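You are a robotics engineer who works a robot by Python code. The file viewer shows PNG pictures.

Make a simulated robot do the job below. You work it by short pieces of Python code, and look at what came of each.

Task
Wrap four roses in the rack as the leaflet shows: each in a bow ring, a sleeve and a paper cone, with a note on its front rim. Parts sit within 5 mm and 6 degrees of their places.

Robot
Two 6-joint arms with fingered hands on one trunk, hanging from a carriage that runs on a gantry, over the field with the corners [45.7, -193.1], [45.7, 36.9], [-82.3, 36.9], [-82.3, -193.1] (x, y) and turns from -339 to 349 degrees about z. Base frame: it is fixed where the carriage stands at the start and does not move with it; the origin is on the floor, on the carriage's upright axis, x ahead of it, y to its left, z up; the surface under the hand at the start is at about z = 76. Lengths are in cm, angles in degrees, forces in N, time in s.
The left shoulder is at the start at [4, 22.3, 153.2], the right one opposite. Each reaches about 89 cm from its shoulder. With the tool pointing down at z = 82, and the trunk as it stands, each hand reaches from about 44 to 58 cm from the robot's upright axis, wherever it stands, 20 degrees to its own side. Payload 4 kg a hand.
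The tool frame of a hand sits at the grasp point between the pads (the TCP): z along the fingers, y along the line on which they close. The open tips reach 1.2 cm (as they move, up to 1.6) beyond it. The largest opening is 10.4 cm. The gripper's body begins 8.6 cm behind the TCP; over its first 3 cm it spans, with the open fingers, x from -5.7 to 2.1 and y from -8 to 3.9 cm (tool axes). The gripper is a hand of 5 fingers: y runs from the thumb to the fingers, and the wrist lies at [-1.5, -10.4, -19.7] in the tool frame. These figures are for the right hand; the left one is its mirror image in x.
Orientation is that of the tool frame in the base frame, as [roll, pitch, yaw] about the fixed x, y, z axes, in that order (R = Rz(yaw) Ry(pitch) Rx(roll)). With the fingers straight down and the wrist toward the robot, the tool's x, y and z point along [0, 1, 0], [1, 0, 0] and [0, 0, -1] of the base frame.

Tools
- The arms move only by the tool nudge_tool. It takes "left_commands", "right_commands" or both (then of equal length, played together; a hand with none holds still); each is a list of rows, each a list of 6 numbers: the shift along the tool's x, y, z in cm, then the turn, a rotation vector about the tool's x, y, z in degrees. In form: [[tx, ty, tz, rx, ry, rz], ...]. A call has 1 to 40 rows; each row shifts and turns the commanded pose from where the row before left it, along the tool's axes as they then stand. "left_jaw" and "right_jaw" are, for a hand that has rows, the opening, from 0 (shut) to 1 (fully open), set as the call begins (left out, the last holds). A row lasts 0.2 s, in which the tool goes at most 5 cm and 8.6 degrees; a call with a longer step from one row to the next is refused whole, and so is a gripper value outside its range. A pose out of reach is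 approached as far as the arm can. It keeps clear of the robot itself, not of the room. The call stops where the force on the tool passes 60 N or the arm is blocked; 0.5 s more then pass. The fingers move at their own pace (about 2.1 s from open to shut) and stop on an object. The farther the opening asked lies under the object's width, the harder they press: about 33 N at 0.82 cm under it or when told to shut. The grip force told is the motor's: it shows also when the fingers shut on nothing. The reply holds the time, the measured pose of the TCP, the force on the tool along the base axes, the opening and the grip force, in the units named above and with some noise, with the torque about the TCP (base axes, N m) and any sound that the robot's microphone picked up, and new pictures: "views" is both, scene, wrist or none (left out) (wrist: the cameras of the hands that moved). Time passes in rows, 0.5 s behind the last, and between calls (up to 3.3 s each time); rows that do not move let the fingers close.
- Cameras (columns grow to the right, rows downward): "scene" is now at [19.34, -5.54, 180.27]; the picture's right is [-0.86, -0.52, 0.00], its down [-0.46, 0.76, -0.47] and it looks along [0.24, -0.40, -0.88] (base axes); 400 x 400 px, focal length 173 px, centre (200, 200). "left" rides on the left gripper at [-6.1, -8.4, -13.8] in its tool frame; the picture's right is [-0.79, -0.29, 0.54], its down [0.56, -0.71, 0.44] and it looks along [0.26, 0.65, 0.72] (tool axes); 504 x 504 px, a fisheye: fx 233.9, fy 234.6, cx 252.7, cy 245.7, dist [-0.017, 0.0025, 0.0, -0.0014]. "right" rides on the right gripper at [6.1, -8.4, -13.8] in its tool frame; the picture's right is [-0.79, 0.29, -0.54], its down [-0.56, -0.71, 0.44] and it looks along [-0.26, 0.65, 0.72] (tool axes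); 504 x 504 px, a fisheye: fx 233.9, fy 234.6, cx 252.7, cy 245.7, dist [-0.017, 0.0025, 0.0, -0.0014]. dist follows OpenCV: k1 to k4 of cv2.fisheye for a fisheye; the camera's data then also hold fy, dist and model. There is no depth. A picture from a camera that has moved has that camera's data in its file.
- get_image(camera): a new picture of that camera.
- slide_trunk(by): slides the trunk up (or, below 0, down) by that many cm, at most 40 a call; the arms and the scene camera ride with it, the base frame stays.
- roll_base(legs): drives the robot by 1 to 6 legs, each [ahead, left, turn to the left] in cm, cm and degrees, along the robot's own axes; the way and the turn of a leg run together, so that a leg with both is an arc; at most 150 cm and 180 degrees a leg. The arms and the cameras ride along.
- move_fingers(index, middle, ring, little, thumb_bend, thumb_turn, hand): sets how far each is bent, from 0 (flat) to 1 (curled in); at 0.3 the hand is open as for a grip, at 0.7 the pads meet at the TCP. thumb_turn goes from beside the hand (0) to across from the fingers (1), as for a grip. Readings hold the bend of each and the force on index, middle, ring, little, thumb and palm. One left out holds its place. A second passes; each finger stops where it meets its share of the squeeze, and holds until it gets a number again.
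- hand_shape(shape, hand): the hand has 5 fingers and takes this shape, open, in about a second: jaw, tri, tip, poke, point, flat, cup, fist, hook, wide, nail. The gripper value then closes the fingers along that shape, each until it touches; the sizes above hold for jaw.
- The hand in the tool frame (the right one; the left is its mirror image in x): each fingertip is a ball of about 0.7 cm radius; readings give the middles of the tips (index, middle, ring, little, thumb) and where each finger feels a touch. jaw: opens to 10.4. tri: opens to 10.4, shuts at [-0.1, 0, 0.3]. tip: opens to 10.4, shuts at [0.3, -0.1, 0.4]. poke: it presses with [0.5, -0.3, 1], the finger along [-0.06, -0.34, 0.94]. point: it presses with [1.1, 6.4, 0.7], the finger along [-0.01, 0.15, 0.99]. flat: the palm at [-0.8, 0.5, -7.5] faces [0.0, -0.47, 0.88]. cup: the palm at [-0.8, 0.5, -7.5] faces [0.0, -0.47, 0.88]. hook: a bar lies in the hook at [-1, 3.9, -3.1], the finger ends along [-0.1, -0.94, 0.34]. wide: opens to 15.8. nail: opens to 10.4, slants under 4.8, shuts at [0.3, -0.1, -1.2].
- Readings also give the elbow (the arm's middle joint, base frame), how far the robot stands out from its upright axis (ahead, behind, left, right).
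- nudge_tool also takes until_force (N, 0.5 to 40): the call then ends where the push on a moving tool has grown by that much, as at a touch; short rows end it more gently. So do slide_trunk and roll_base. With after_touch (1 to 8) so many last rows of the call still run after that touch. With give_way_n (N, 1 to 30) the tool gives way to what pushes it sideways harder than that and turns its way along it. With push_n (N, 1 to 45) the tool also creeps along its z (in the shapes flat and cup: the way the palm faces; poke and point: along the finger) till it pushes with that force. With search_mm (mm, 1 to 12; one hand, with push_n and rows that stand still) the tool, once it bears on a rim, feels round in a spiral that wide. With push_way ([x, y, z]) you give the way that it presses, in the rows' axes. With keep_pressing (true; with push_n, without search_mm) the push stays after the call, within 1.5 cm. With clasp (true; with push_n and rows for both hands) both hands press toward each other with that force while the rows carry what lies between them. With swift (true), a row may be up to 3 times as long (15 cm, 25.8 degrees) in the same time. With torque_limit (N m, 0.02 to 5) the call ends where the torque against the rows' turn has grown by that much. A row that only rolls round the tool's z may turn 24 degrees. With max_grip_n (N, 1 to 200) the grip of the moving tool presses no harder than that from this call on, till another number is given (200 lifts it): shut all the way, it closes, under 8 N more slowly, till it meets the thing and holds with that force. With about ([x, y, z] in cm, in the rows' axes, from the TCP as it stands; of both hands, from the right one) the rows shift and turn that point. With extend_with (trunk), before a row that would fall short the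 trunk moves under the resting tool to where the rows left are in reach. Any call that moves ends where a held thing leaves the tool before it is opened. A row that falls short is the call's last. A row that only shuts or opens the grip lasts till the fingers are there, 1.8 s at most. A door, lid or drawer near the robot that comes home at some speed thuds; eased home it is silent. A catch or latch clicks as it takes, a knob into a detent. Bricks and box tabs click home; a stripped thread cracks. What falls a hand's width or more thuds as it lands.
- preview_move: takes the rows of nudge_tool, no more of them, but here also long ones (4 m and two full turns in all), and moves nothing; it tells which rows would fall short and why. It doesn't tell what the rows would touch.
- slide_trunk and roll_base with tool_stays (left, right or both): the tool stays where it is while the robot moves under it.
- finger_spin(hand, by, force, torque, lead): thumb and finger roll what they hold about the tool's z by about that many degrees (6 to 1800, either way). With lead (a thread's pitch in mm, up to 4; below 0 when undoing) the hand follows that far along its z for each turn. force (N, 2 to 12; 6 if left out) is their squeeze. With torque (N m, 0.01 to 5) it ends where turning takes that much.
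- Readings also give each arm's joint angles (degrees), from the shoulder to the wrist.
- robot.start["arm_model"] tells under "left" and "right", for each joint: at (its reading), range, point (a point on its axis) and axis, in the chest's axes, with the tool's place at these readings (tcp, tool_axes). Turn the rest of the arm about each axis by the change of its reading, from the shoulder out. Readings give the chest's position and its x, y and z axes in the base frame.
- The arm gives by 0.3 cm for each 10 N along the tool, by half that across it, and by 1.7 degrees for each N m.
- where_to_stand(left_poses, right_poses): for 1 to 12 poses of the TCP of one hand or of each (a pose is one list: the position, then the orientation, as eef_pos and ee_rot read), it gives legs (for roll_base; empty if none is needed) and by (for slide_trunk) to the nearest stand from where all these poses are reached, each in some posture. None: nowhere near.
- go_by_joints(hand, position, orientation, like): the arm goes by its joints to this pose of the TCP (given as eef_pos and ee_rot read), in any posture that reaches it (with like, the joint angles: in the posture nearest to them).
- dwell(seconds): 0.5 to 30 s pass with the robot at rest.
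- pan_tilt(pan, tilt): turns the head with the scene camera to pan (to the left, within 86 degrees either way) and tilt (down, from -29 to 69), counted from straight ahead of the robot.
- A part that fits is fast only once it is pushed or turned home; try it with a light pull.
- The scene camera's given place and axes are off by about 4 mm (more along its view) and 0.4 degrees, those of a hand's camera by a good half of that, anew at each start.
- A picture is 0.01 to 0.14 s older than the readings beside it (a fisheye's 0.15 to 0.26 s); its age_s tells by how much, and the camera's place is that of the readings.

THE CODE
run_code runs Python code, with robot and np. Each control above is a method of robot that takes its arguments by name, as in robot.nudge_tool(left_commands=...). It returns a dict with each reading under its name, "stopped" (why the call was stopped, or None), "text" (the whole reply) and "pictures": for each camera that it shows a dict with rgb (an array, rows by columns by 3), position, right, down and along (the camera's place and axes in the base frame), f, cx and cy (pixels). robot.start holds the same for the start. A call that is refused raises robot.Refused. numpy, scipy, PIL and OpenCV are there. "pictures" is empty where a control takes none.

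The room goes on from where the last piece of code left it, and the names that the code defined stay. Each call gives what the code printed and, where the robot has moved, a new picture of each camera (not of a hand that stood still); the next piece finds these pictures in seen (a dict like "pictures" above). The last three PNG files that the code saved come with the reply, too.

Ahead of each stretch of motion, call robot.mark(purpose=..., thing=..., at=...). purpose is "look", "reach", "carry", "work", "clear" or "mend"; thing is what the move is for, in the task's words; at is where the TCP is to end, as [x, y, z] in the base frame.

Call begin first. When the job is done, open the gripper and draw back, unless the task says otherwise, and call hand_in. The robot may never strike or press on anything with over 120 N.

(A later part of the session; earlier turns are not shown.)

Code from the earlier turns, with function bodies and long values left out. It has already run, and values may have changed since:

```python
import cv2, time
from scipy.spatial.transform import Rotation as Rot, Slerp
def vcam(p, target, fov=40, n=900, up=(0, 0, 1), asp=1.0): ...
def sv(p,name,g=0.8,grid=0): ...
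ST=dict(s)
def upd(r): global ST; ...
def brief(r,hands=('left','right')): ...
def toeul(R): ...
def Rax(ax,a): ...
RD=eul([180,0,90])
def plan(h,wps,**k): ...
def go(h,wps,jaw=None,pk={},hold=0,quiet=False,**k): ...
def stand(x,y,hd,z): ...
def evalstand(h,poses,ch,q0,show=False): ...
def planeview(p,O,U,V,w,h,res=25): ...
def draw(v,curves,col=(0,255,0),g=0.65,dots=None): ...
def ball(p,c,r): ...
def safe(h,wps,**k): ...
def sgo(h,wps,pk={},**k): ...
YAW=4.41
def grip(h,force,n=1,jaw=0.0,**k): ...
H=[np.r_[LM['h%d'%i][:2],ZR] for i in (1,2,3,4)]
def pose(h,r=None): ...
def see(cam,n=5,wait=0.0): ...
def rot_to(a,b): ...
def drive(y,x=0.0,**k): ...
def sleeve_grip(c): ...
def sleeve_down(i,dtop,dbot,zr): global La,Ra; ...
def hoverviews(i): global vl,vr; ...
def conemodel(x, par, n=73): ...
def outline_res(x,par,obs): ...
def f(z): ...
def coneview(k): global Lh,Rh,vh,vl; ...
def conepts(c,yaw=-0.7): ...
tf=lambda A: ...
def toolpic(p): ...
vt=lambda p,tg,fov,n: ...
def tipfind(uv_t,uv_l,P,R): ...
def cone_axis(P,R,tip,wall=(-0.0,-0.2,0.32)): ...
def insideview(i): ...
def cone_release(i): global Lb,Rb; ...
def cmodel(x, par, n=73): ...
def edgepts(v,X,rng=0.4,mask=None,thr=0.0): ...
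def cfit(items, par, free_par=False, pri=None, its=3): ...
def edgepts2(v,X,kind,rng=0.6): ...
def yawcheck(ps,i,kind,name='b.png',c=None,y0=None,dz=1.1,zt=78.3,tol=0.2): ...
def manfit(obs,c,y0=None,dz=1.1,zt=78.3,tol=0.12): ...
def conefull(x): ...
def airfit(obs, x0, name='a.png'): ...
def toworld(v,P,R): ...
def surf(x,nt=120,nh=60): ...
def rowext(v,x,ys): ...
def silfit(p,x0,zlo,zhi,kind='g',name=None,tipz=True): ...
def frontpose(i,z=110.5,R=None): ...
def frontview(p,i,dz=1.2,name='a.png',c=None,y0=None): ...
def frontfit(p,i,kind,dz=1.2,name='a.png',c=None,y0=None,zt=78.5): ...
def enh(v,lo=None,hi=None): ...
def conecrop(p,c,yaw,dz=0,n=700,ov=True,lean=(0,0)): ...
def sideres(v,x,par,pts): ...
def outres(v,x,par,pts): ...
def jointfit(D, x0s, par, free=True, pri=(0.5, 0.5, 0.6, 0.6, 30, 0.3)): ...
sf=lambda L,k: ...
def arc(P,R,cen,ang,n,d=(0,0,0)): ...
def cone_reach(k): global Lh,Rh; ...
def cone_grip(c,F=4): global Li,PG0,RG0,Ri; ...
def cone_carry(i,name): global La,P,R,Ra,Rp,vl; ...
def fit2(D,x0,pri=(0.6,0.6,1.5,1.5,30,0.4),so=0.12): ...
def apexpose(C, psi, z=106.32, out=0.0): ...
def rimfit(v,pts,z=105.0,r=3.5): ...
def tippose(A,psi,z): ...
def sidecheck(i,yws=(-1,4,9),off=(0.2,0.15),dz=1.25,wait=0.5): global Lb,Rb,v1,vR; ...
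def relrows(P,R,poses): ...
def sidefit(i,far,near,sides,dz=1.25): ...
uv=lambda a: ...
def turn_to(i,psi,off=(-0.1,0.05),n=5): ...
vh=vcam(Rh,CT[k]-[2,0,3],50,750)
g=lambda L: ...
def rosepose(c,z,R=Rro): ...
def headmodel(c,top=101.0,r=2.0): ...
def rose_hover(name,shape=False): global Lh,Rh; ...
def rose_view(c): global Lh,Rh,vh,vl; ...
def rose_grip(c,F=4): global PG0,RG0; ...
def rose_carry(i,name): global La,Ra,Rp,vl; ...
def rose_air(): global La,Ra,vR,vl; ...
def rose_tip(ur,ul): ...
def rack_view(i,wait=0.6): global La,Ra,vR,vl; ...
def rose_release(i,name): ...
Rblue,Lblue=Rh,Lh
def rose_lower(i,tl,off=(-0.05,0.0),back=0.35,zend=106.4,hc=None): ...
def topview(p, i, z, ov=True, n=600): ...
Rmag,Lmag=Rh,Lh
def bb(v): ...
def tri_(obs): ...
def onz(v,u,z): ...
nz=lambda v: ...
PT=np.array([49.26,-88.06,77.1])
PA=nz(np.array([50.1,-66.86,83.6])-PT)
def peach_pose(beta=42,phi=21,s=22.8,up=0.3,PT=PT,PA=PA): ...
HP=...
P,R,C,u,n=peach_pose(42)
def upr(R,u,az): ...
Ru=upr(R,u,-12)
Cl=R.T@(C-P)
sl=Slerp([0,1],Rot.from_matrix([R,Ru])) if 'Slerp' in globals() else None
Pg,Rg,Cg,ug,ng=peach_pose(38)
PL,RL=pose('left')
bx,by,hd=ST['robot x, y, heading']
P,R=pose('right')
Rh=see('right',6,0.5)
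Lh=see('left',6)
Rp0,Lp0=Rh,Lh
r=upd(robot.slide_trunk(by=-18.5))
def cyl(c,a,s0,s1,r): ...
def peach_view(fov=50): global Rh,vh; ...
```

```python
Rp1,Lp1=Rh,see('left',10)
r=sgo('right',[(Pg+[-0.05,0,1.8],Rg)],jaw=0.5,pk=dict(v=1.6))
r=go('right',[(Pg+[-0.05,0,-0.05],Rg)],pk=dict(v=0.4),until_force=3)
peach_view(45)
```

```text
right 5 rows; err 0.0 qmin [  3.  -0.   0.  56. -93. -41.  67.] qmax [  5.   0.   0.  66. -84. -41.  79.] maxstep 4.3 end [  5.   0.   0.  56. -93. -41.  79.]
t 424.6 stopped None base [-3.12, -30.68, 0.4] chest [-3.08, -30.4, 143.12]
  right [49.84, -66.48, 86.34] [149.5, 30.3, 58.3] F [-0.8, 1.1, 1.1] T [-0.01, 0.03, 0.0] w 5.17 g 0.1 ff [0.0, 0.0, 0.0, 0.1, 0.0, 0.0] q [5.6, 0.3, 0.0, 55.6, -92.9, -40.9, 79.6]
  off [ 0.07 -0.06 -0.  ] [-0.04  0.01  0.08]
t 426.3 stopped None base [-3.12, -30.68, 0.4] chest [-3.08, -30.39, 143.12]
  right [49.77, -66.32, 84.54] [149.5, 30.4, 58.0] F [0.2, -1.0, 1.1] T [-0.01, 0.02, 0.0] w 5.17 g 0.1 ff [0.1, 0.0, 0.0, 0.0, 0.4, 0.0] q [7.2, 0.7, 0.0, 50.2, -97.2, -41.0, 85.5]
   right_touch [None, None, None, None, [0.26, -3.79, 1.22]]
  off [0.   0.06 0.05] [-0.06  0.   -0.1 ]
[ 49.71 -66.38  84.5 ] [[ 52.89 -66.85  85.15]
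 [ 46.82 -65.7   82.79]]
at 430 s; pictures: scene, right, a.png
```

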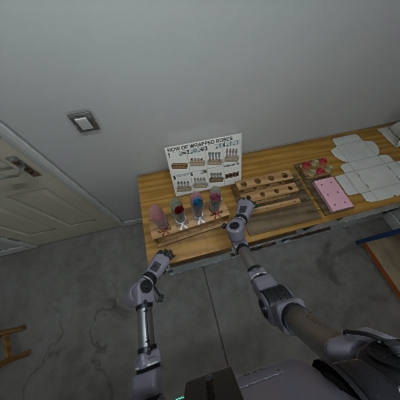

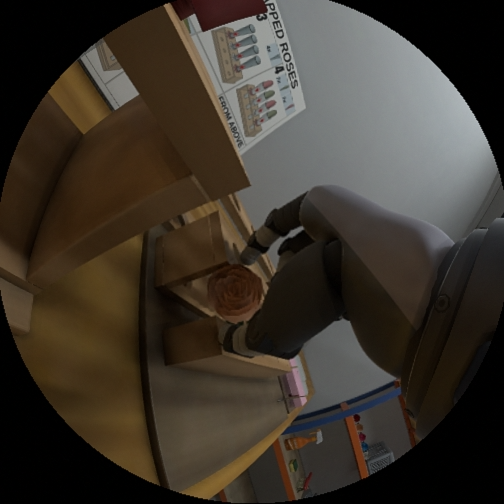

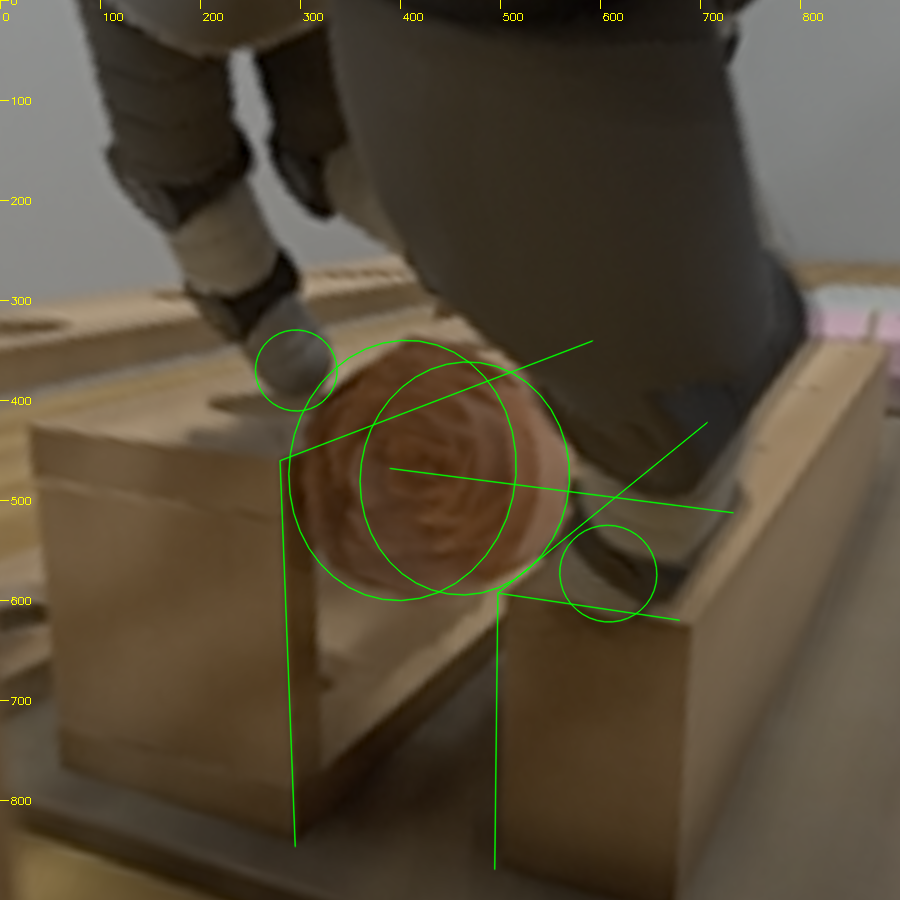

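```python
P,R=pose('right');T=np.array(ST['right_fingertips'])@R.T+P
ims=[]
for p,f in ((Rblue,12),(Rp0,14),(Lmag,10)):
    v=vcam(p,[50,-66.7,83.6],f,460)
    ims.append(draw(enh(v),cyl(PT,PA,21.5,23.7,2.0)+[np.linspace(PT+18*PA,PT+23.9*PA,3),T[[0,4]]],g=1))
sv(np.hstack(ims),'a.png',1,100)
print((T[[0,4]]-PT)@PA)
```

```text
[22.78 22.94]
at 434 s; pictures: a.png
```

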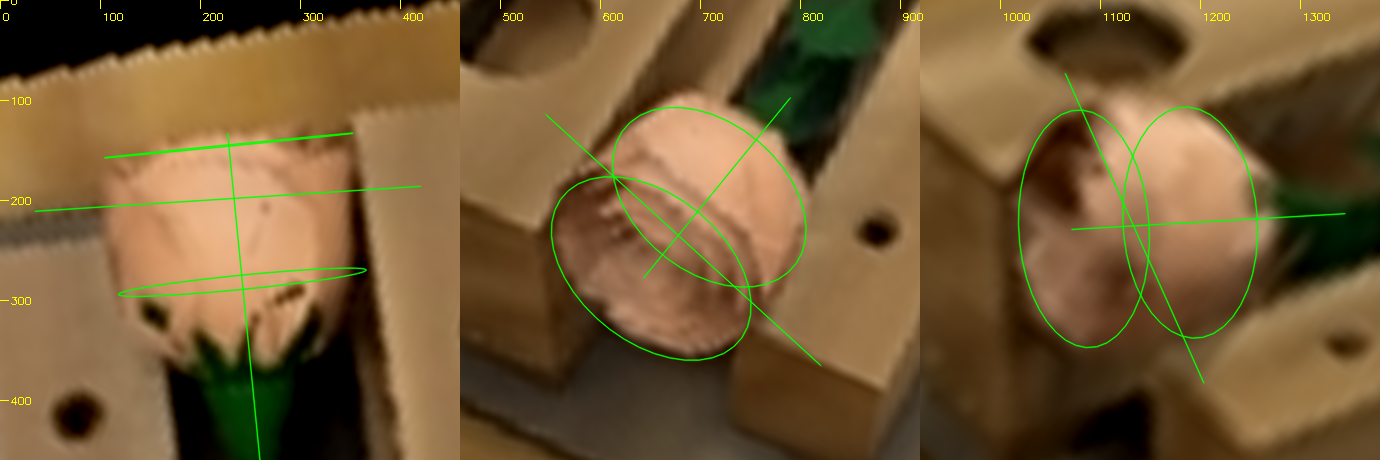

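```python
r=grip('right',5,n=5);print(r['right_fingertips'])
assert r['right_finger forces'][4]>2 and r['right_finger forces'][0]>2
PG0,RG0=pose('right')
robot.mark(purpose='carry',thing='peach rose',at=[49.9,-20.9,107.2])
P,R=PG0,RG0
r=go('right',[(P+[-0.3,0,2.0],R,1.0),(P+[-0.3,-1.0,9.5],R)],pk=dict(v=1.6));print(r['right_fingertips'])
Rh=see('right',8,0.6);Lh=see('left',10)
P,R=pose('right');M=R@RG0.T;PT2=P+M@(PT-PG0);PA2=M@PA
cur=cyl(PT2,PA2,21.5,23.7,2.0)+[np.linspace(PT2,PT2+23.9*PA2,8)]
sv(np.hstack([draw(vcam(Rh,PT2+18*PA2,50,700),cur,g=0.7),draw(vcam(Lh,PT2+14*PA2,24,700),cur,g=0.7)]),'a.png',1,100)
```

```text
t 439.4 stopped None base [-3.12, -30.68, 0.4] chest [-3.08, -30.4, 143.12]
  right [49.75, -66.34, 84.51] [149.5, 30.4, 58.0] F [0.9, 0.8, -0.4] T [-0.03, 0.0, 0.02] w 3.9 g 5.3 ff [5.2, 0.0, 0.0, 0.0, 5.0, 0.1] q [7.1, 0.7, 0.0, 50.2, -97.1, -41.0, 85.6]
   left_mean force [0.13, 0.16, -0.1]
   right_mean force [0.1, 0.57, 0.5]
   right_touch [[0.75, 1.97, 0.36], None, None, None, [0.04, -2.14, 0.27]]
[[0.79, 2.43, 0.41], [-0.96, -0.29, -5.47], [-2.62, -0.65, -6.2], [-4.17, -0.93, -6.83], [-0.07, -2.83, 0.26]]
t 441.4 stopped None base [-3.12, -30.68, 0.4] chest [-3.08, -30.39, 143.12]
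  right [49.4, -67.25, 93.99] [149.6, 30.3, 58.2] F [0.9, 0.5, 0.1] T [-0.01, 0.01, 0.01] w 3.9 g 4.8 ff [5.1, 0.0, 0.0, 0.1, 5.1, 0.1] q [1.4, -0.9, 0.0, 75.7, -76.2, -42.9, 55.8]
   right_touch [[0.73, 2.0, 0.46], None, None, None, [-0.09, -2.31, 0.31]]
  off [-0.    0.08  0.  ] [0.13 0.03 0.07]
[[0.79, 2.43, 0.41], [-1.03, -0.2, -5.66], [-2.78, -0.52, -6.42], [-4.25, -0.8, -6.9], [-0.07, -2.83, 0.26]]
at 441 s; pictures: scene, right, a.png
```

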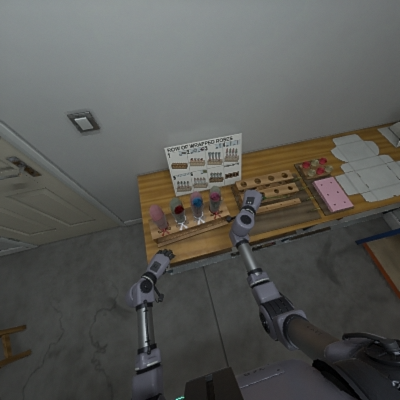

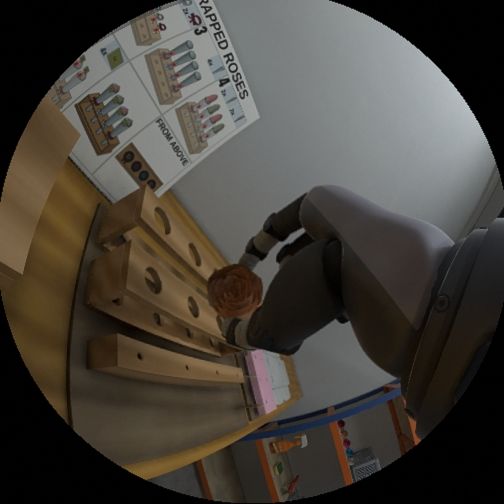

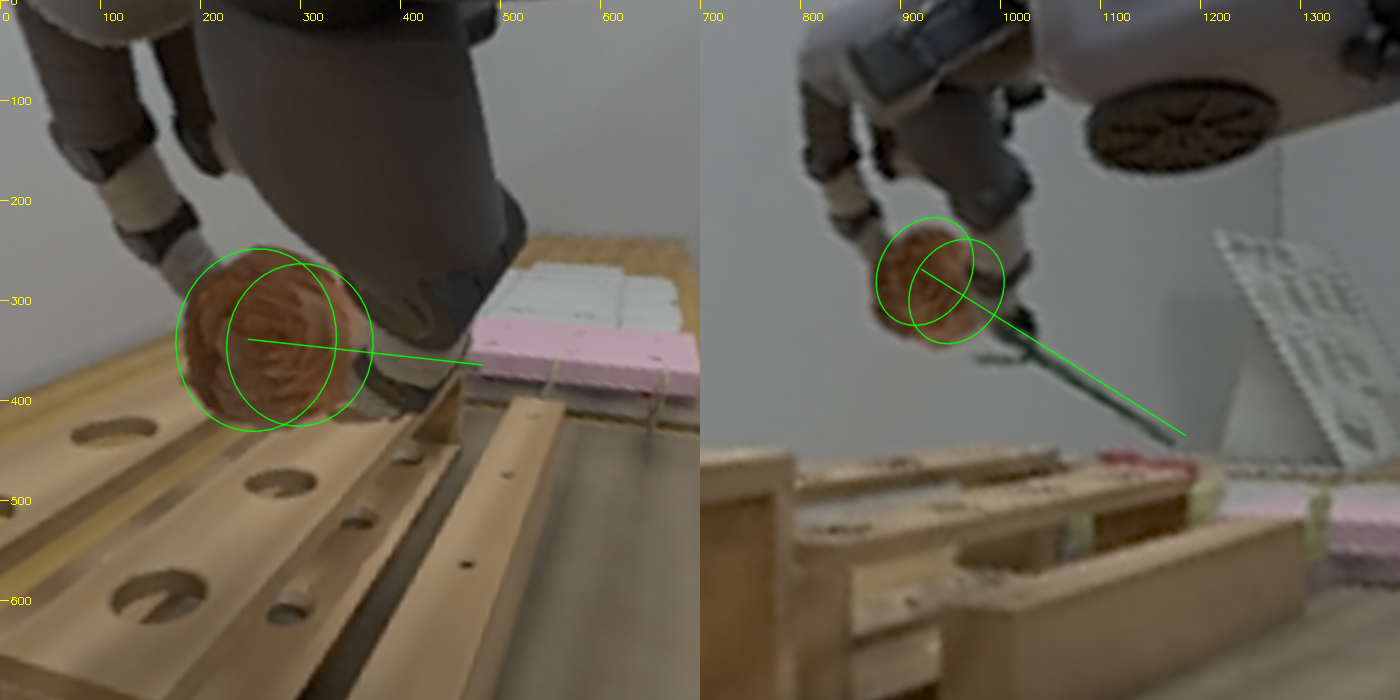

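```python
Lp2,Rp2,PP2,RP2=Lh,Rh,P.copy(),R.copy()
Ru=upr(RG0,ug,-12)
Cl=RG0.T@(PT+22.85*PA-PG0);print('head axis point in tool',Cl)
bx,by,hd=ST['robot x, y, heading']
Pend=np.array([49.7,by-33,131.6])-Ru@Cl
for z in (131.6,107): print(evalstand('right',[(np.array([49.7,by-33,z])-Ru@Cl,Ru)],None,[15,30,0,100,40,-70,40]))
sl=Slerp([0,1],Rot.from_matrix([R,Ru]))
wps=[(np.array([49.0,-69.5,104.0]),sl(0.25).as_matrix(),3.0),(np.array([49.0,-68.0,118.0]),sl(0.65).as_matrix(),3.0),(Pend,Ru)]
ps,rw=plan('right',wps,v=3.0)
tl=RG0.T@(PT-PG0)
print(np.array([np.r_[p+r_@tl,p+r_@HP[0],np.min(np.linalg.norm((HP@r_.T+p)[:,:2]-H[3][:2],axis=1)+100*((HP@r_.T+p)[:,2]>112))] for p,r_ in ps]).round(1))
print(safe('right',wps,v=3.0))
```

```text
head axis point in tool [ 0.64 -0.02  0.5 ]
(np.float64(19.36245371348232), array([[ 27.83,  51.71,   0.  , 124.64,  61.45, -89.73,  65.83]]))
(np.float64(31.79542338657048), array([[  2.44,  34.76,   0.  , 112.2 ,  42.22, -64.72,  46.02]]))
[[ 49.  -88.9  86.9  42.1 -52.5  99.2  10.3]
 [ 49.1 -88.8  87.7  41.8 -53.4 102.6  11.3]
 [ 49.1 -88.4  88.7  41.6 -54.6 106.8  12.2]
 [ 49.2 -87.8  89.8  41.3 -55.9 110.9  13.1]
 [ 49.3 -86.5  90.9  41.2 -56.9 115.1  19.5]
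 [ 49.4 -84.5  92.   41.1 -57.8 119.3 114.6]
 [ 49.5 -82.3  93.4  41.  -58.7 123.4 115.3]
 [ 49.6 -80.   94.9  40.9 -59.8 127.3 116.1]
 [ 49.6 -77.5  96.7  40.9 -60.9 131.  116.9]
 [ 49.7 -74.9  98.7  41.  -61.7 134.5 117.6]
 [ 49.7 -72.1 101.   41.1 -62.4 137.8 118.1]
 [ 49.7 -69.3 103.4  41.2 -63.1 141.  118.6]
 [ 49.7 -66.5 106.   41.4 -63.9 144.1 119.1]
 [ 49.7 -64.6 107.8  41.5 -64.4 146.  119.4]
 [ 49.7 -63.7 108.8  41.5 -64.7 147.  119.3]]
right 15 rows; err 0.0 qmin [  1.  -1.   0.  80. -70. -93.  22.] qmax [ 28.  52.   0. 126.  61. -43.  66.] maxstep 13.4 end [ 28.  52.   0. 125.  61. -90.  66.]
True
at 441 s; pictures: scene
```

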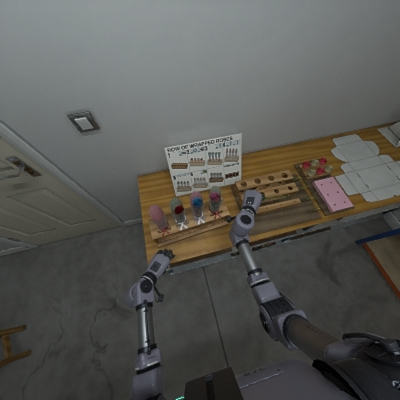

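```python
r=sgo('right',wps,pk=dict(v=2.3))
assert r['right_finger forces'][4]>2 and r['stopped'] is None
Lq=see('left',10,0.6);Pq,Rq=pose('right')
P,R=Pq,Rq;hd0=P+R@Cl
drive(ST['robot x, y, heading'][1]+H[0][1]-hd0[1],x=ST['robot x, y, heading'][0])
Ra=see('right',8,0.8);La=see('left',16);Sa=see('scene',8)
P,R=pose('right');print(P,toeul(R),ST['right_finger forces'])
a_t=RG0.T@PA;tipw=P+R@tl;aw=R@a_t
cur=cyl(tipw,aw,21.5,23.7,2.0)+[np.linspace(tipw,tipw+23.9*aw,8)]
vl=vcam(La,tipw+[0,0,6],36,900);vR=vcam(Ra,tipw+[0,0,8],44,900)
sv(np.hstack([draw(vR,cur,g=0.7)[:,150:750],draw(vl,[],g=0.7)[:,250:650],draw(vl,cur,g=0.7)[:,250:650]]),'a.png',1,50)
```

```text
right 19 rows; err 0.0 qmin [  1.  -1.   0.  79. -71. -94.  22.] qmax [ 28.  52.   0. 126.  61. -43.  66.] maxstep 10.8 end [ 28.  52.   0. 125.  61. -90.  66.]
t 445.7 stopped None base [-3.12, -30.68, 0.4] chest [-3.08, -30.39, 143.12]
  right [49.42, -64.44, 131.65] [-175.3, -34.5, 67.9] F [0.6, -0.4, 0.0] T [-0.03, 0.0, 0.0] w 3.9 g 4.8 ff [4.9, 0.0, 0.0, 0.0, 4.9, 0.0] q [27.8, 51.5, 0.0, 124.8, 61.4, -89.9, 65.8]
   right_touch [[0.72, 1.95, 0.41], None, None, None, [0.1, -2.21, 0.34]]
  off [-0.14 -0.02 -0.04] [-0.14  0.07  0.14]
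drive [-3.09, 12.5, 0.5] None 448.6
[ 49.51 -21.07 131.69] [-175.49  -34.56   67.99] [4.9, 0.0, 0.0, 0.0, 4.9, 0.0]
at 449 s; pictures: scene, right, left, a.png
```

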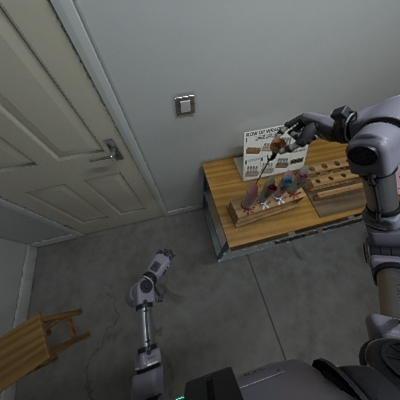

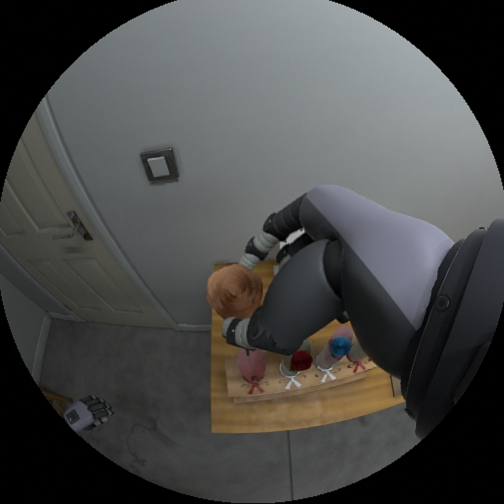

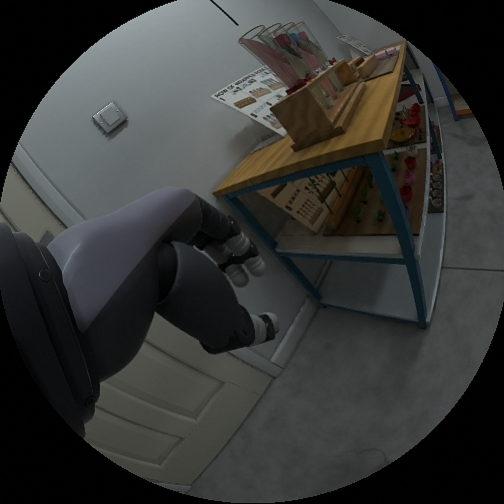

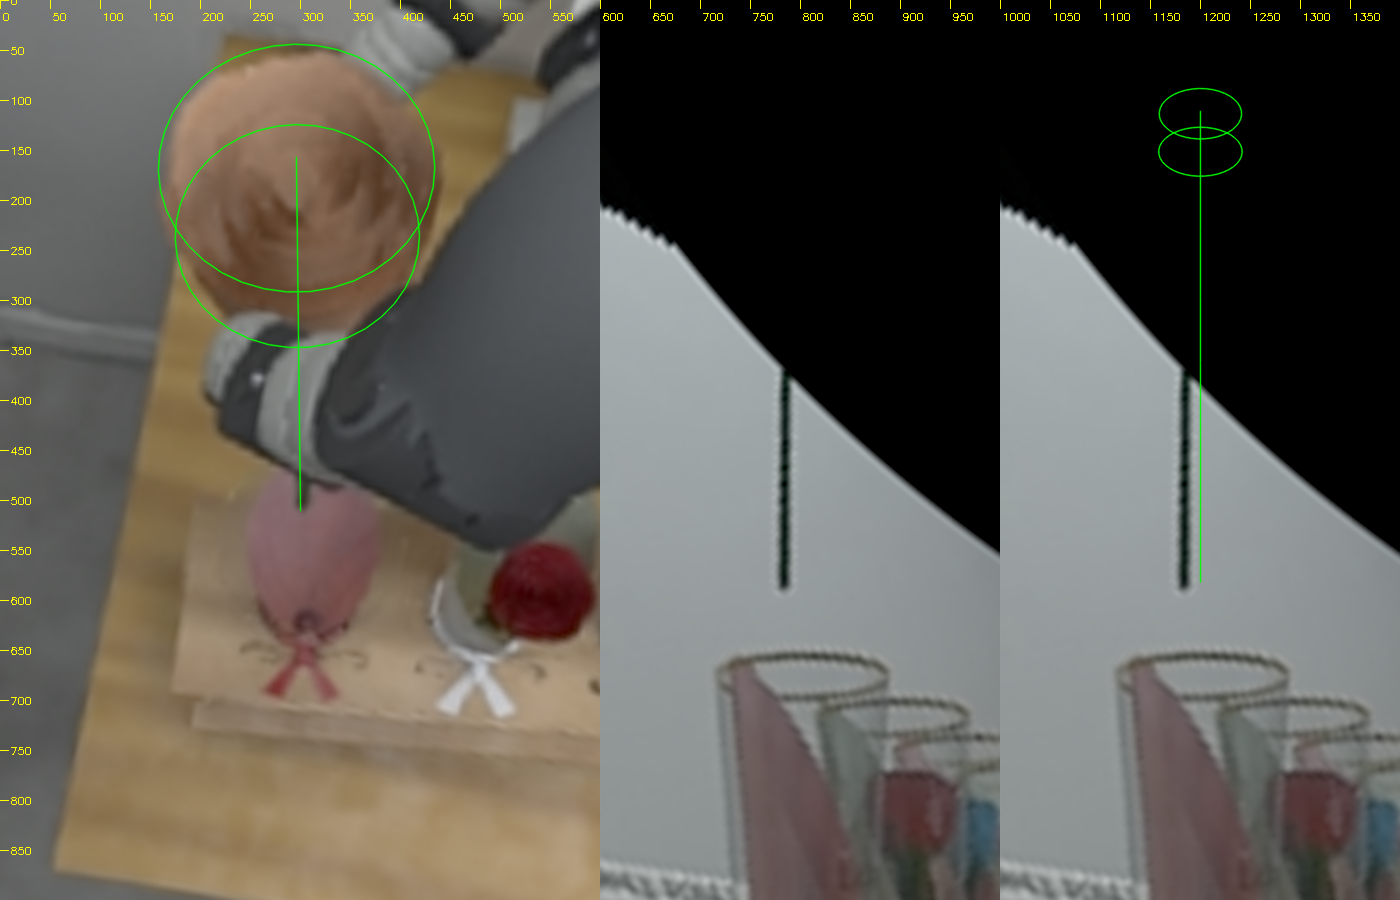

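```python
tl2=rose_tip((302,507),(784,589));print(tl)
tlp=(tl+tl2)/2
P,R=pose('right');hc=np.array([0.55,-0.12,0.5])
top=P+R@hc;tip=P+R@tlp;print(top,tip)
b=np.r_[0.3*uv(YAW),0];M=rot_to(top-tip,b+[0,0,23.0]);R1_=M@R
T1=np.r_[H[0][:2]+[-0.05,0],top[2]-1.0]+b;P1=T1-R1_@hc;print(P1,toeul(R1_))
dzz=P1[2]-T1[2]
r=sgo('right',[(P1,R1_,1.0),([P1[0],P1[1],111+dzz],R1_)],pk=dict(v=2.2))
assert r['right_finger forces'][4]>2 and r['stopped'] is None
r=go('right',[([P1[0],P1[1],107.05+dzz],R1_)],pk=dict(v=0.8),until_force=3)
rack_view(0)
```

```text
tip [ 50.21 -20.23 108.47] [ 50.   -20.38 108.42] miss 0.26 tool [-12.54   1.72  19.57]
[-12.35   1.5   19.23]
[ 49.63 -20.33 131.6 ] [ 49.88 -20.36 108.6 ]
[ 49.7  -21.58 130.7 ] [-173.97  -34.05   67.13]
right 12 rows; err 0.0 qmin [  5.  39.   0. 116.  45. -90.  51.] qmax [ 27.  52.   0. 124.  62. -70.  65.] maxstep 3.4 end [  5.  39.   0. 116.  45. -70.  51.]
t 452.1 stopped None base [-3.09, 12.54, 0.5] chest [-2.89, 12.8, 143.13]
  right [49.73, -21.59, 111.0] [-173.9, -33.9, 67.3] F [-0.2, 0.5, -0.8] T [0.02, -0.01, 0.0] w 3.9 g 4.8 ff [4.9, 0.1, 0.0, 0.1, 4.7, 0.0] q [5.5, 38.8, 0.0, 114.9, 45.4, -69.8, 49.8]
   right_touch [[0.71, 2.04, 0.34], None, None, None, [-0.02, -2.24, 0.32]]
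  off [ 0.09 -0.08 -0.13] [-0.12  0.09  0.07]
t 454.3 stopped None base [-3.09, 12.54, 0.5] chest [-2.9, 12.8, 143.13]
  right [49.63, -21.36, 107.13] [-173.9, -33.9, 67.3] F [0.7, -0.1, 0.4] T [-0.01, -0.04, -0.02] w 3.9 g 4.9 ff [4.9, 0.1, 0.0, 0.0, 4.8, 0.0] q [3.7, 35.1, 0.0, 111.4, 43.1, -66.6, 45.7]
   right_touch [[0.69, 1.98, 0.37], None, None, None, [-0.09, -2.21, 0.28]]
  off [-0.09  0.09  0.07] [-0.12  0.1   0.12]
[[  2.62  -0.59 107.1 ]
 [ -1.14  -4.47 111.33]
 [ -2.61   0.4  107.21]]
at 454 s; pictures: scene, right, a.png
```

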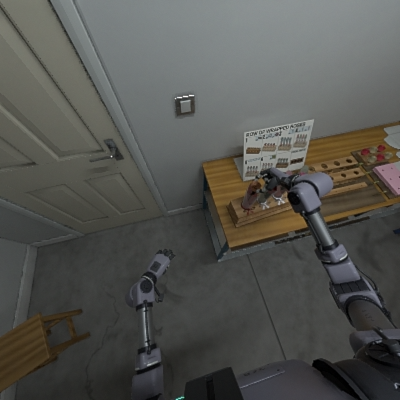

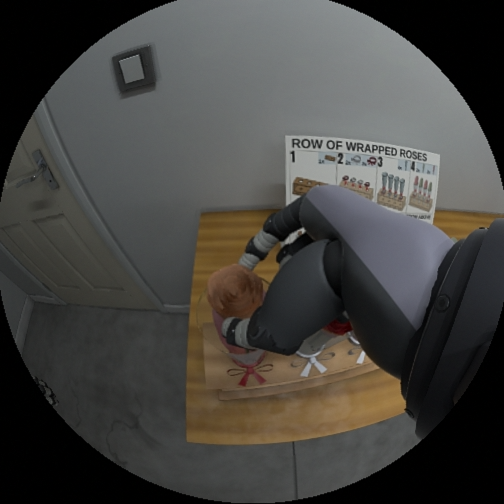

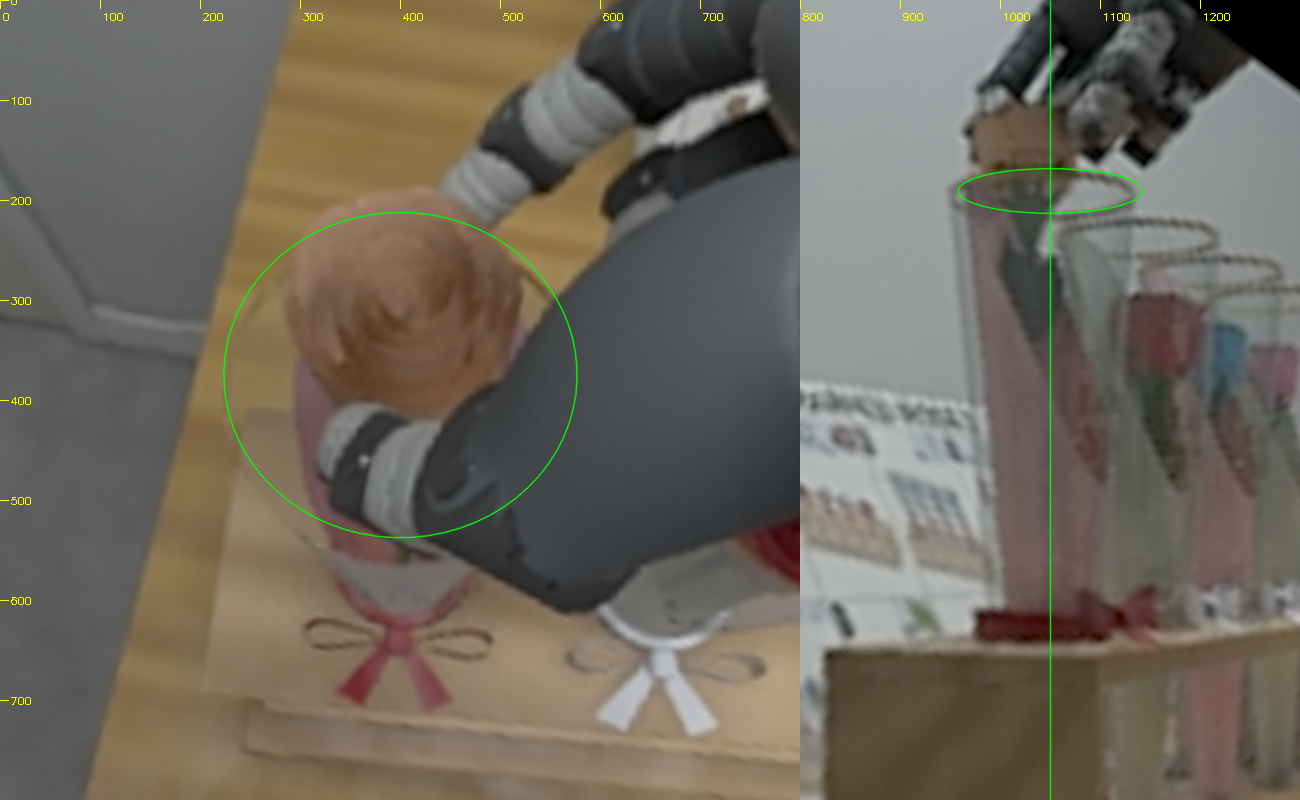

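```python
rose_release(0,'peach')
sv(np.hstack([topview(Ra,0,102.0),draw(enh(vcam(La,np.r_[H[0][:2],99],16,600)),[],g=1)]),'b.png',1,60)
```

```text
t 456.9 stopped None base [-3.09, 12.54, 0.5] chest [-2.89, 12.81, 143.13]
  right [49.69, -21.43, 109.83] [-174.0, -34.3, 67.3] F [0.3, 0.0, -0.4] T [-0.02, -0.01, -0.01] w 4.81 g 0.1 ff [0.0, 0.0, 0.1, 0.1, 0.1, 0.1] q [4.6, 37.8, 0.0, 114.1, 44.8, -68.5, 48.9]
[]
[[  3.21  -0.77 109.59]
 [ -1.16  -3.89 113.11]
 [ -2.82   0.6  109.79]]
at 457 s; pictures: scene, right, a.png, b.png
```

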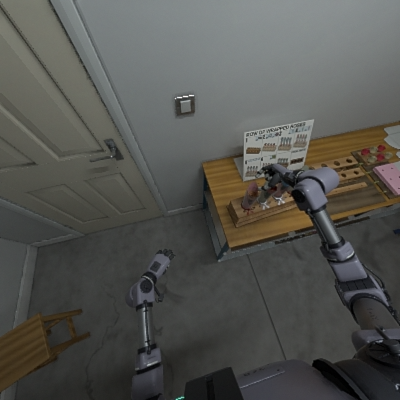

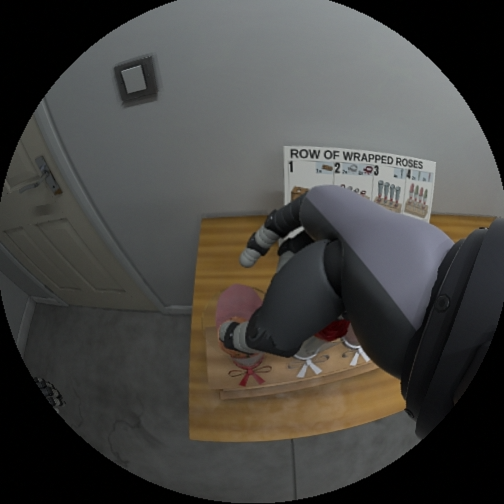

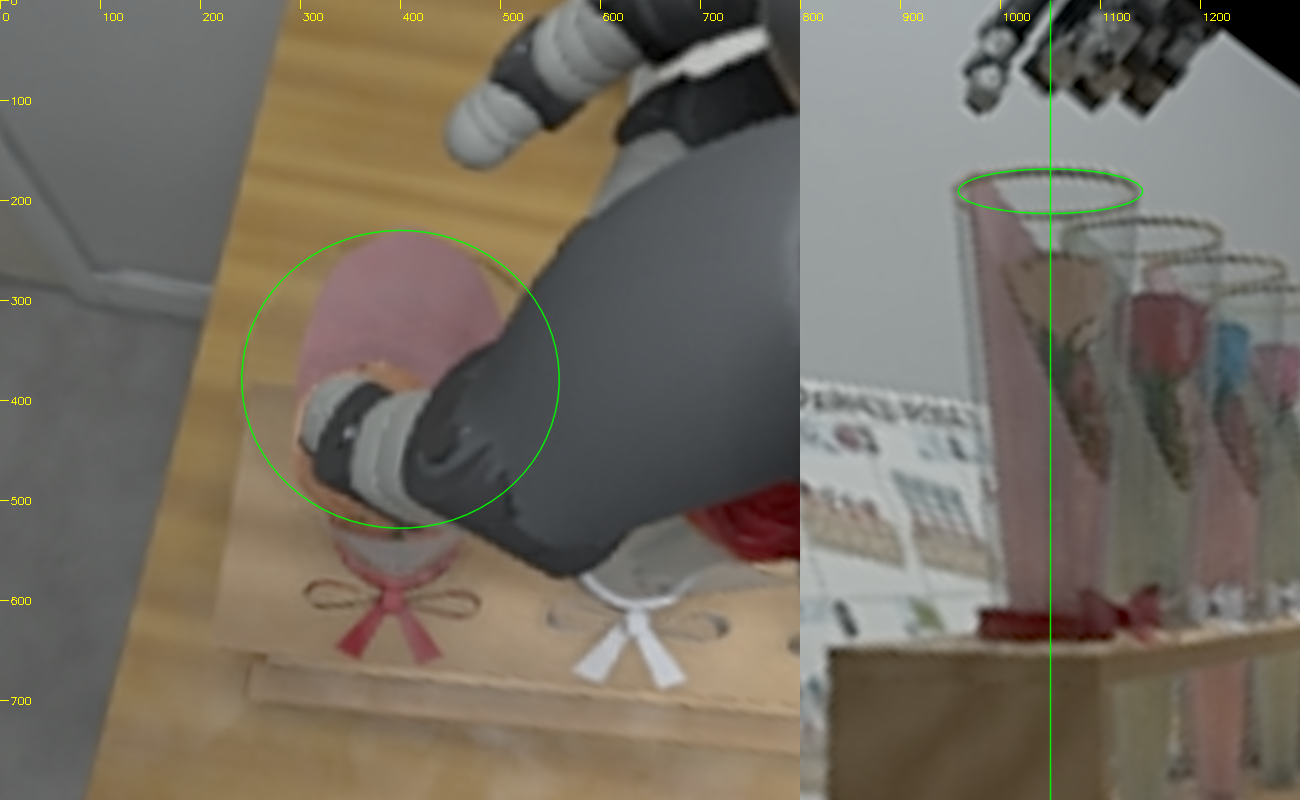

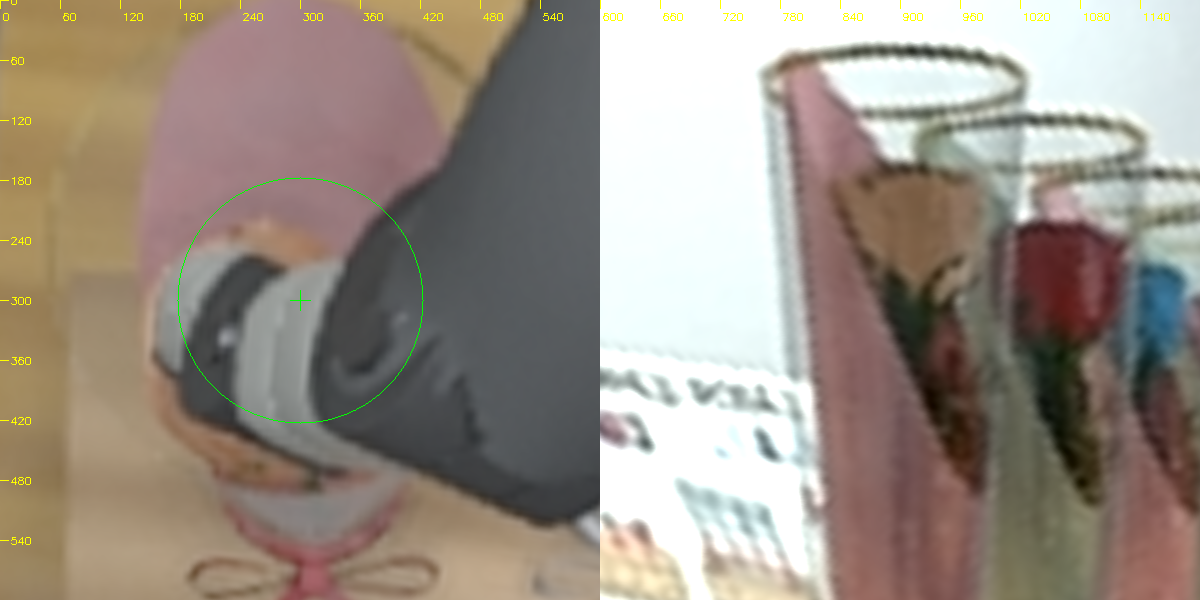

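```python
def front(p,i,res=45,z1=107,h=20,g=0.6):
    c=H[i][:2];d=np.r_[c,0]-p['position'];d[2]=0;d/=np.linalg.norm(d);U=np.array([d[1],-d[0],0])
    im=planeview(p,np.r_[c,z1]-4*U,U,[0,0,-1],8,h,res=res)
    im=np.clip((im/255)**g*255*1.15,0,255).astype(np.uint8).copy()
    cv2.line(im,(4*res,0),(4*res,30),(0,255,0),1);cv2.line(im,(4*res,h*res-30),(4*res,h*res),(0,255,0),1)
    print(i,'azimuth',np.degrees(np.arctan2(d[1],d[0])).round(1))
    return im
sv(np.hstack([front(Lp1,i) for i in range(4)]),'a.png',1,0)
```

```text
0 azimuth -8.6
1 azimuth -24.0
2 azimuth -36.0
3 azimuth -44.8
at 457 s; pictures: a.png
```

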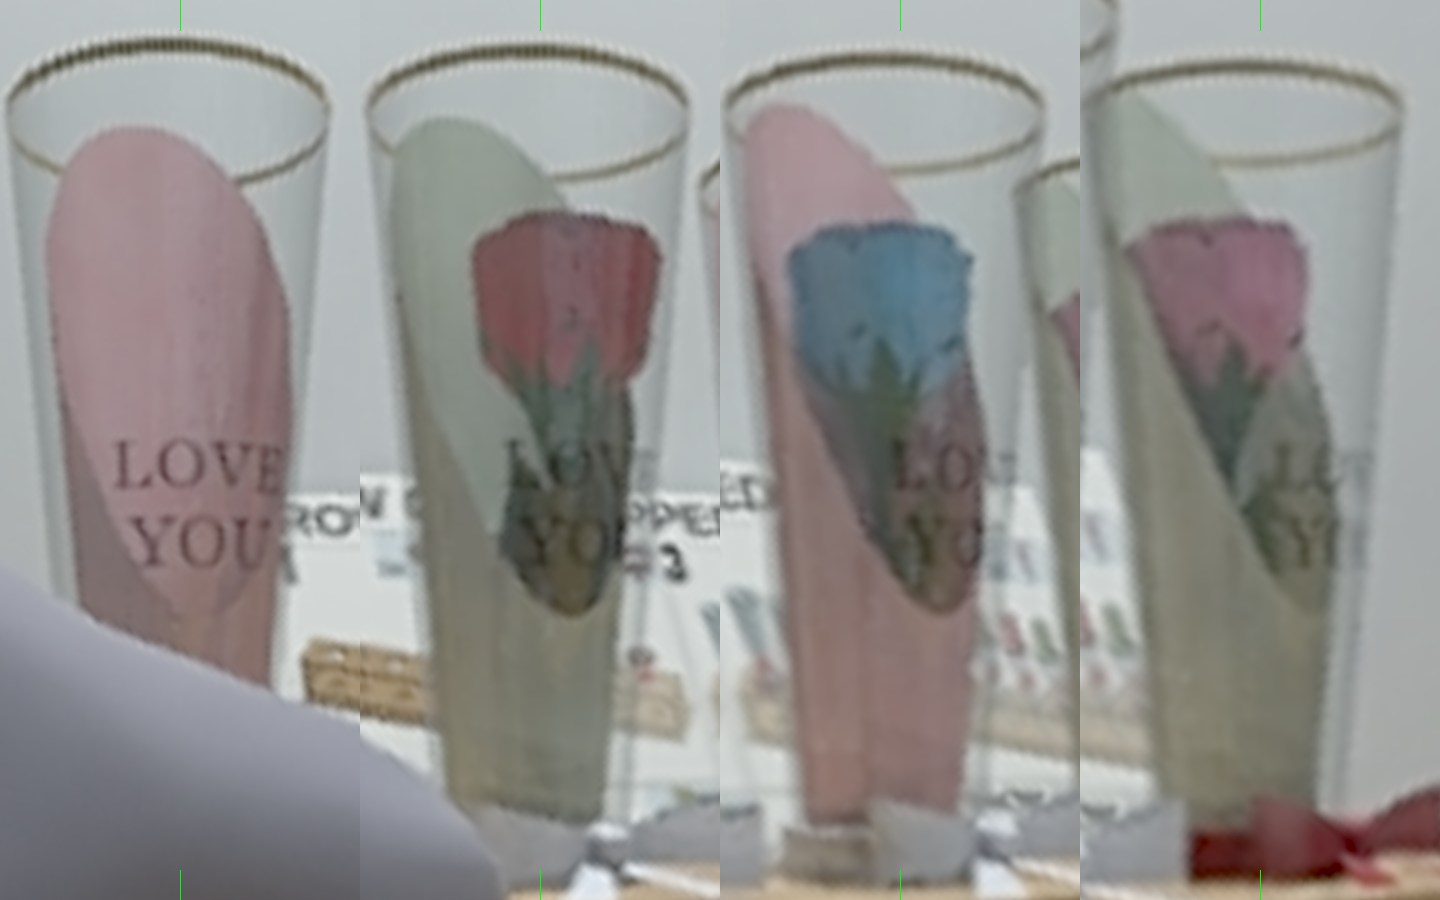

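```python
robot.mark(purpose='mend',thing='peach rose',at=[49.2,-20.9,103.5])
r=upd(robot.hand_shape(shape='poke',hand='right'));print(r['right_fingertips'],r['right_finger forces'])
PK=np.array([0.5,-0.3,1.0])
Rpk=Rax('z',-20)@RD
def pokepose(X,R=None): R=Rpk if R is None else R;return np.array(X,float)-R@PK,R
for X in ([48.9,-20.4,106.5],[48.9,-20.4,102.5],[49.6,-30.5,102.5]):
    print(evalstand('right',[pokepose(X)],None,[5,20,0,100,10,-70,20]))
Pa,Ra_=pokepose([48.95,-20.45,106.6])
sgo('right',[(Pa,Ra_)],pk=dict(v=1.5))
Rh=see('right',8,0.6);Lh=see('left',14)
P,R=pose('right');T=np.array(ST['right_fingertips'])@R.T+P;print(ST['right_fingertips'])
vh=vcam(Rh,np.r_[H[0][:2],102.5],45,700)
sv(np.hstack([draw(vh,[ball(vh,T[0],.7)],g=0.7),topview(Rh,0,102.2,n=700)]),'a.png',1,70)
```

```text
[[0.61, 0.18, 0.41], [-1.03, -0.3, -4.52], [-2.69, -0.71, -5.05], [-4.22, -0.99, -5.36], [1.18, -0.02, -3.67]] [0.0, 0.0, 0.1, 0.1, 0.0, 0.0]
(np.float64(24.50440344577741), array([[ 13.44,   7.82,   0.  , 111.85,  -4.84, -90.5 ,  19.41]]))
(np.float64(30.229505135526953), array([[ 10.32,   7.23,   0.  , 107.8 ,  -5.58, -83.39,  20.25]]))
(np.float64(37.91610817381969), array([[  9.58,  26.4 ,   0.  , 102.4 ,  12.08, -77.08,  25.15]]))
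right 7 rows; err 0.0 qmin [  5.   8.   0. 112.  -5. -91.  19.] qmax [ 14.  36.   0. 116.  42. -71.  48.] maxstep 10.3 end [ 14.   8.   0. 112.  -5. -91.  19.]
t 460.4 stopped None base [-3.09, 12.54, 0.5] chest [-2.89, 12.79, 143.13]
  right [49.15, -20.9, 107.75] [180.0, 0.0, 69.8] F [-0.4, 0.5, 0.3] T [-0.02, -0.01, -0.02] w 0.0 g 0.1 ff [0.0, 0.0, 0.0, 0.1, 0.1, 0.0] q [13.9, 7.9, 0.0, 111.4, -4.8, -90.5, 19.5]
  off [0.06 0.1  0.09] [ 0.07  0.01 -0.22]
[[0.48, 0.0, 0.28], [-0.98, -0.33, -4.67], [-2.53, -0.7, -5.5], [-4.13, -1.0, -6.2], [0.59, -0.32, -4.06]]
at 460 s; pictures: scene, right, a.png
```

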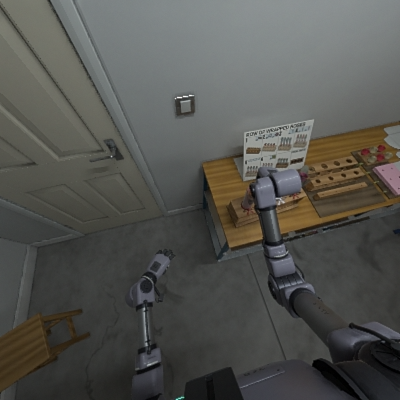

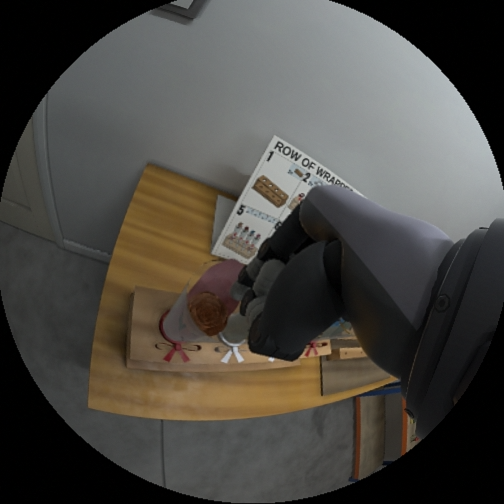

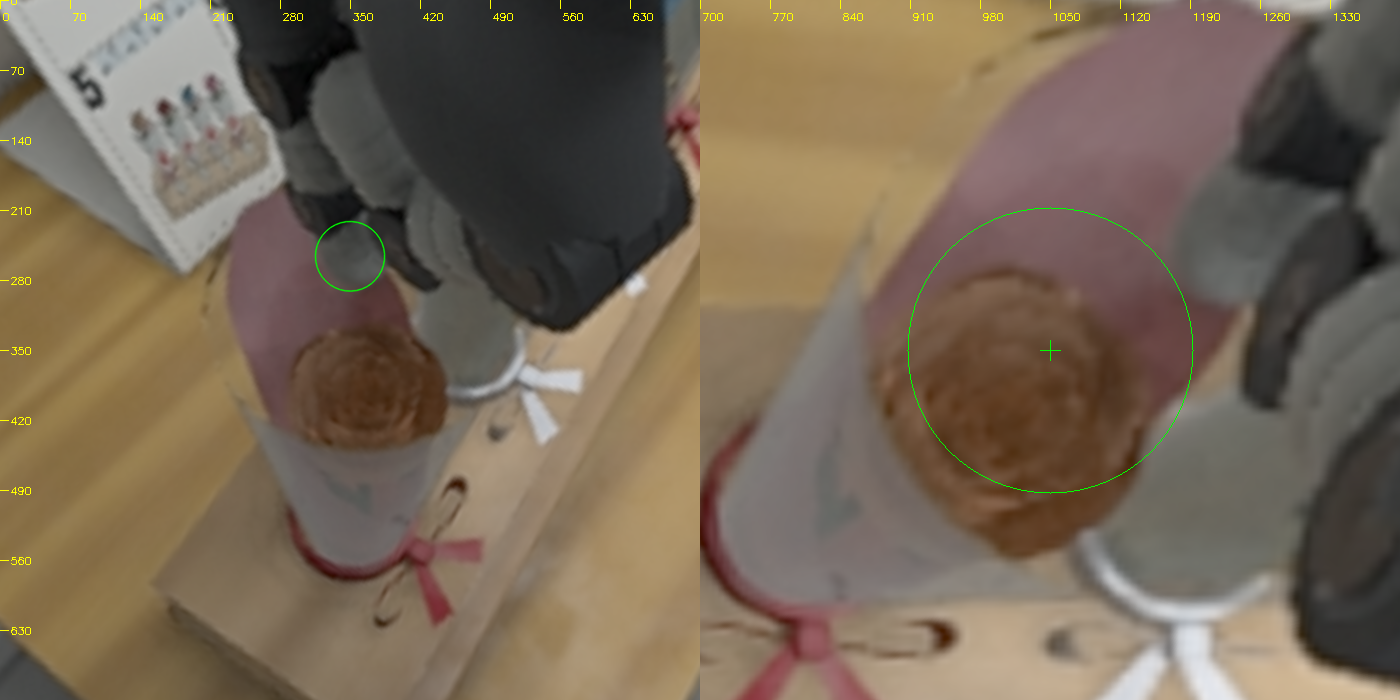

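```python
c=P+R@PK;d=np.r_[c[:2],0]-Lh['position'];d[2]=0;d/=np.linalg.norm(d);U=np.array([d[1],-d[0],0])
im=planeview(Lh,np.r_[c[:2],118]-9*U,U,[0,0,-1],18,20,res=45);im=np.clip((im/255)**0.6*255*1.15,0,255).astype(np.uint8).copy()
for z in range(99,118):cv2.line(im,(0,(118-z)*45),(14 if z%5 else 40,(118-z)*45),(255,255,0),1)
sv(im,'a.png',1,0);print(c)
```

```text
[ 49.01 -20.35 106.69]
at 460 s; pictures: a.png
```

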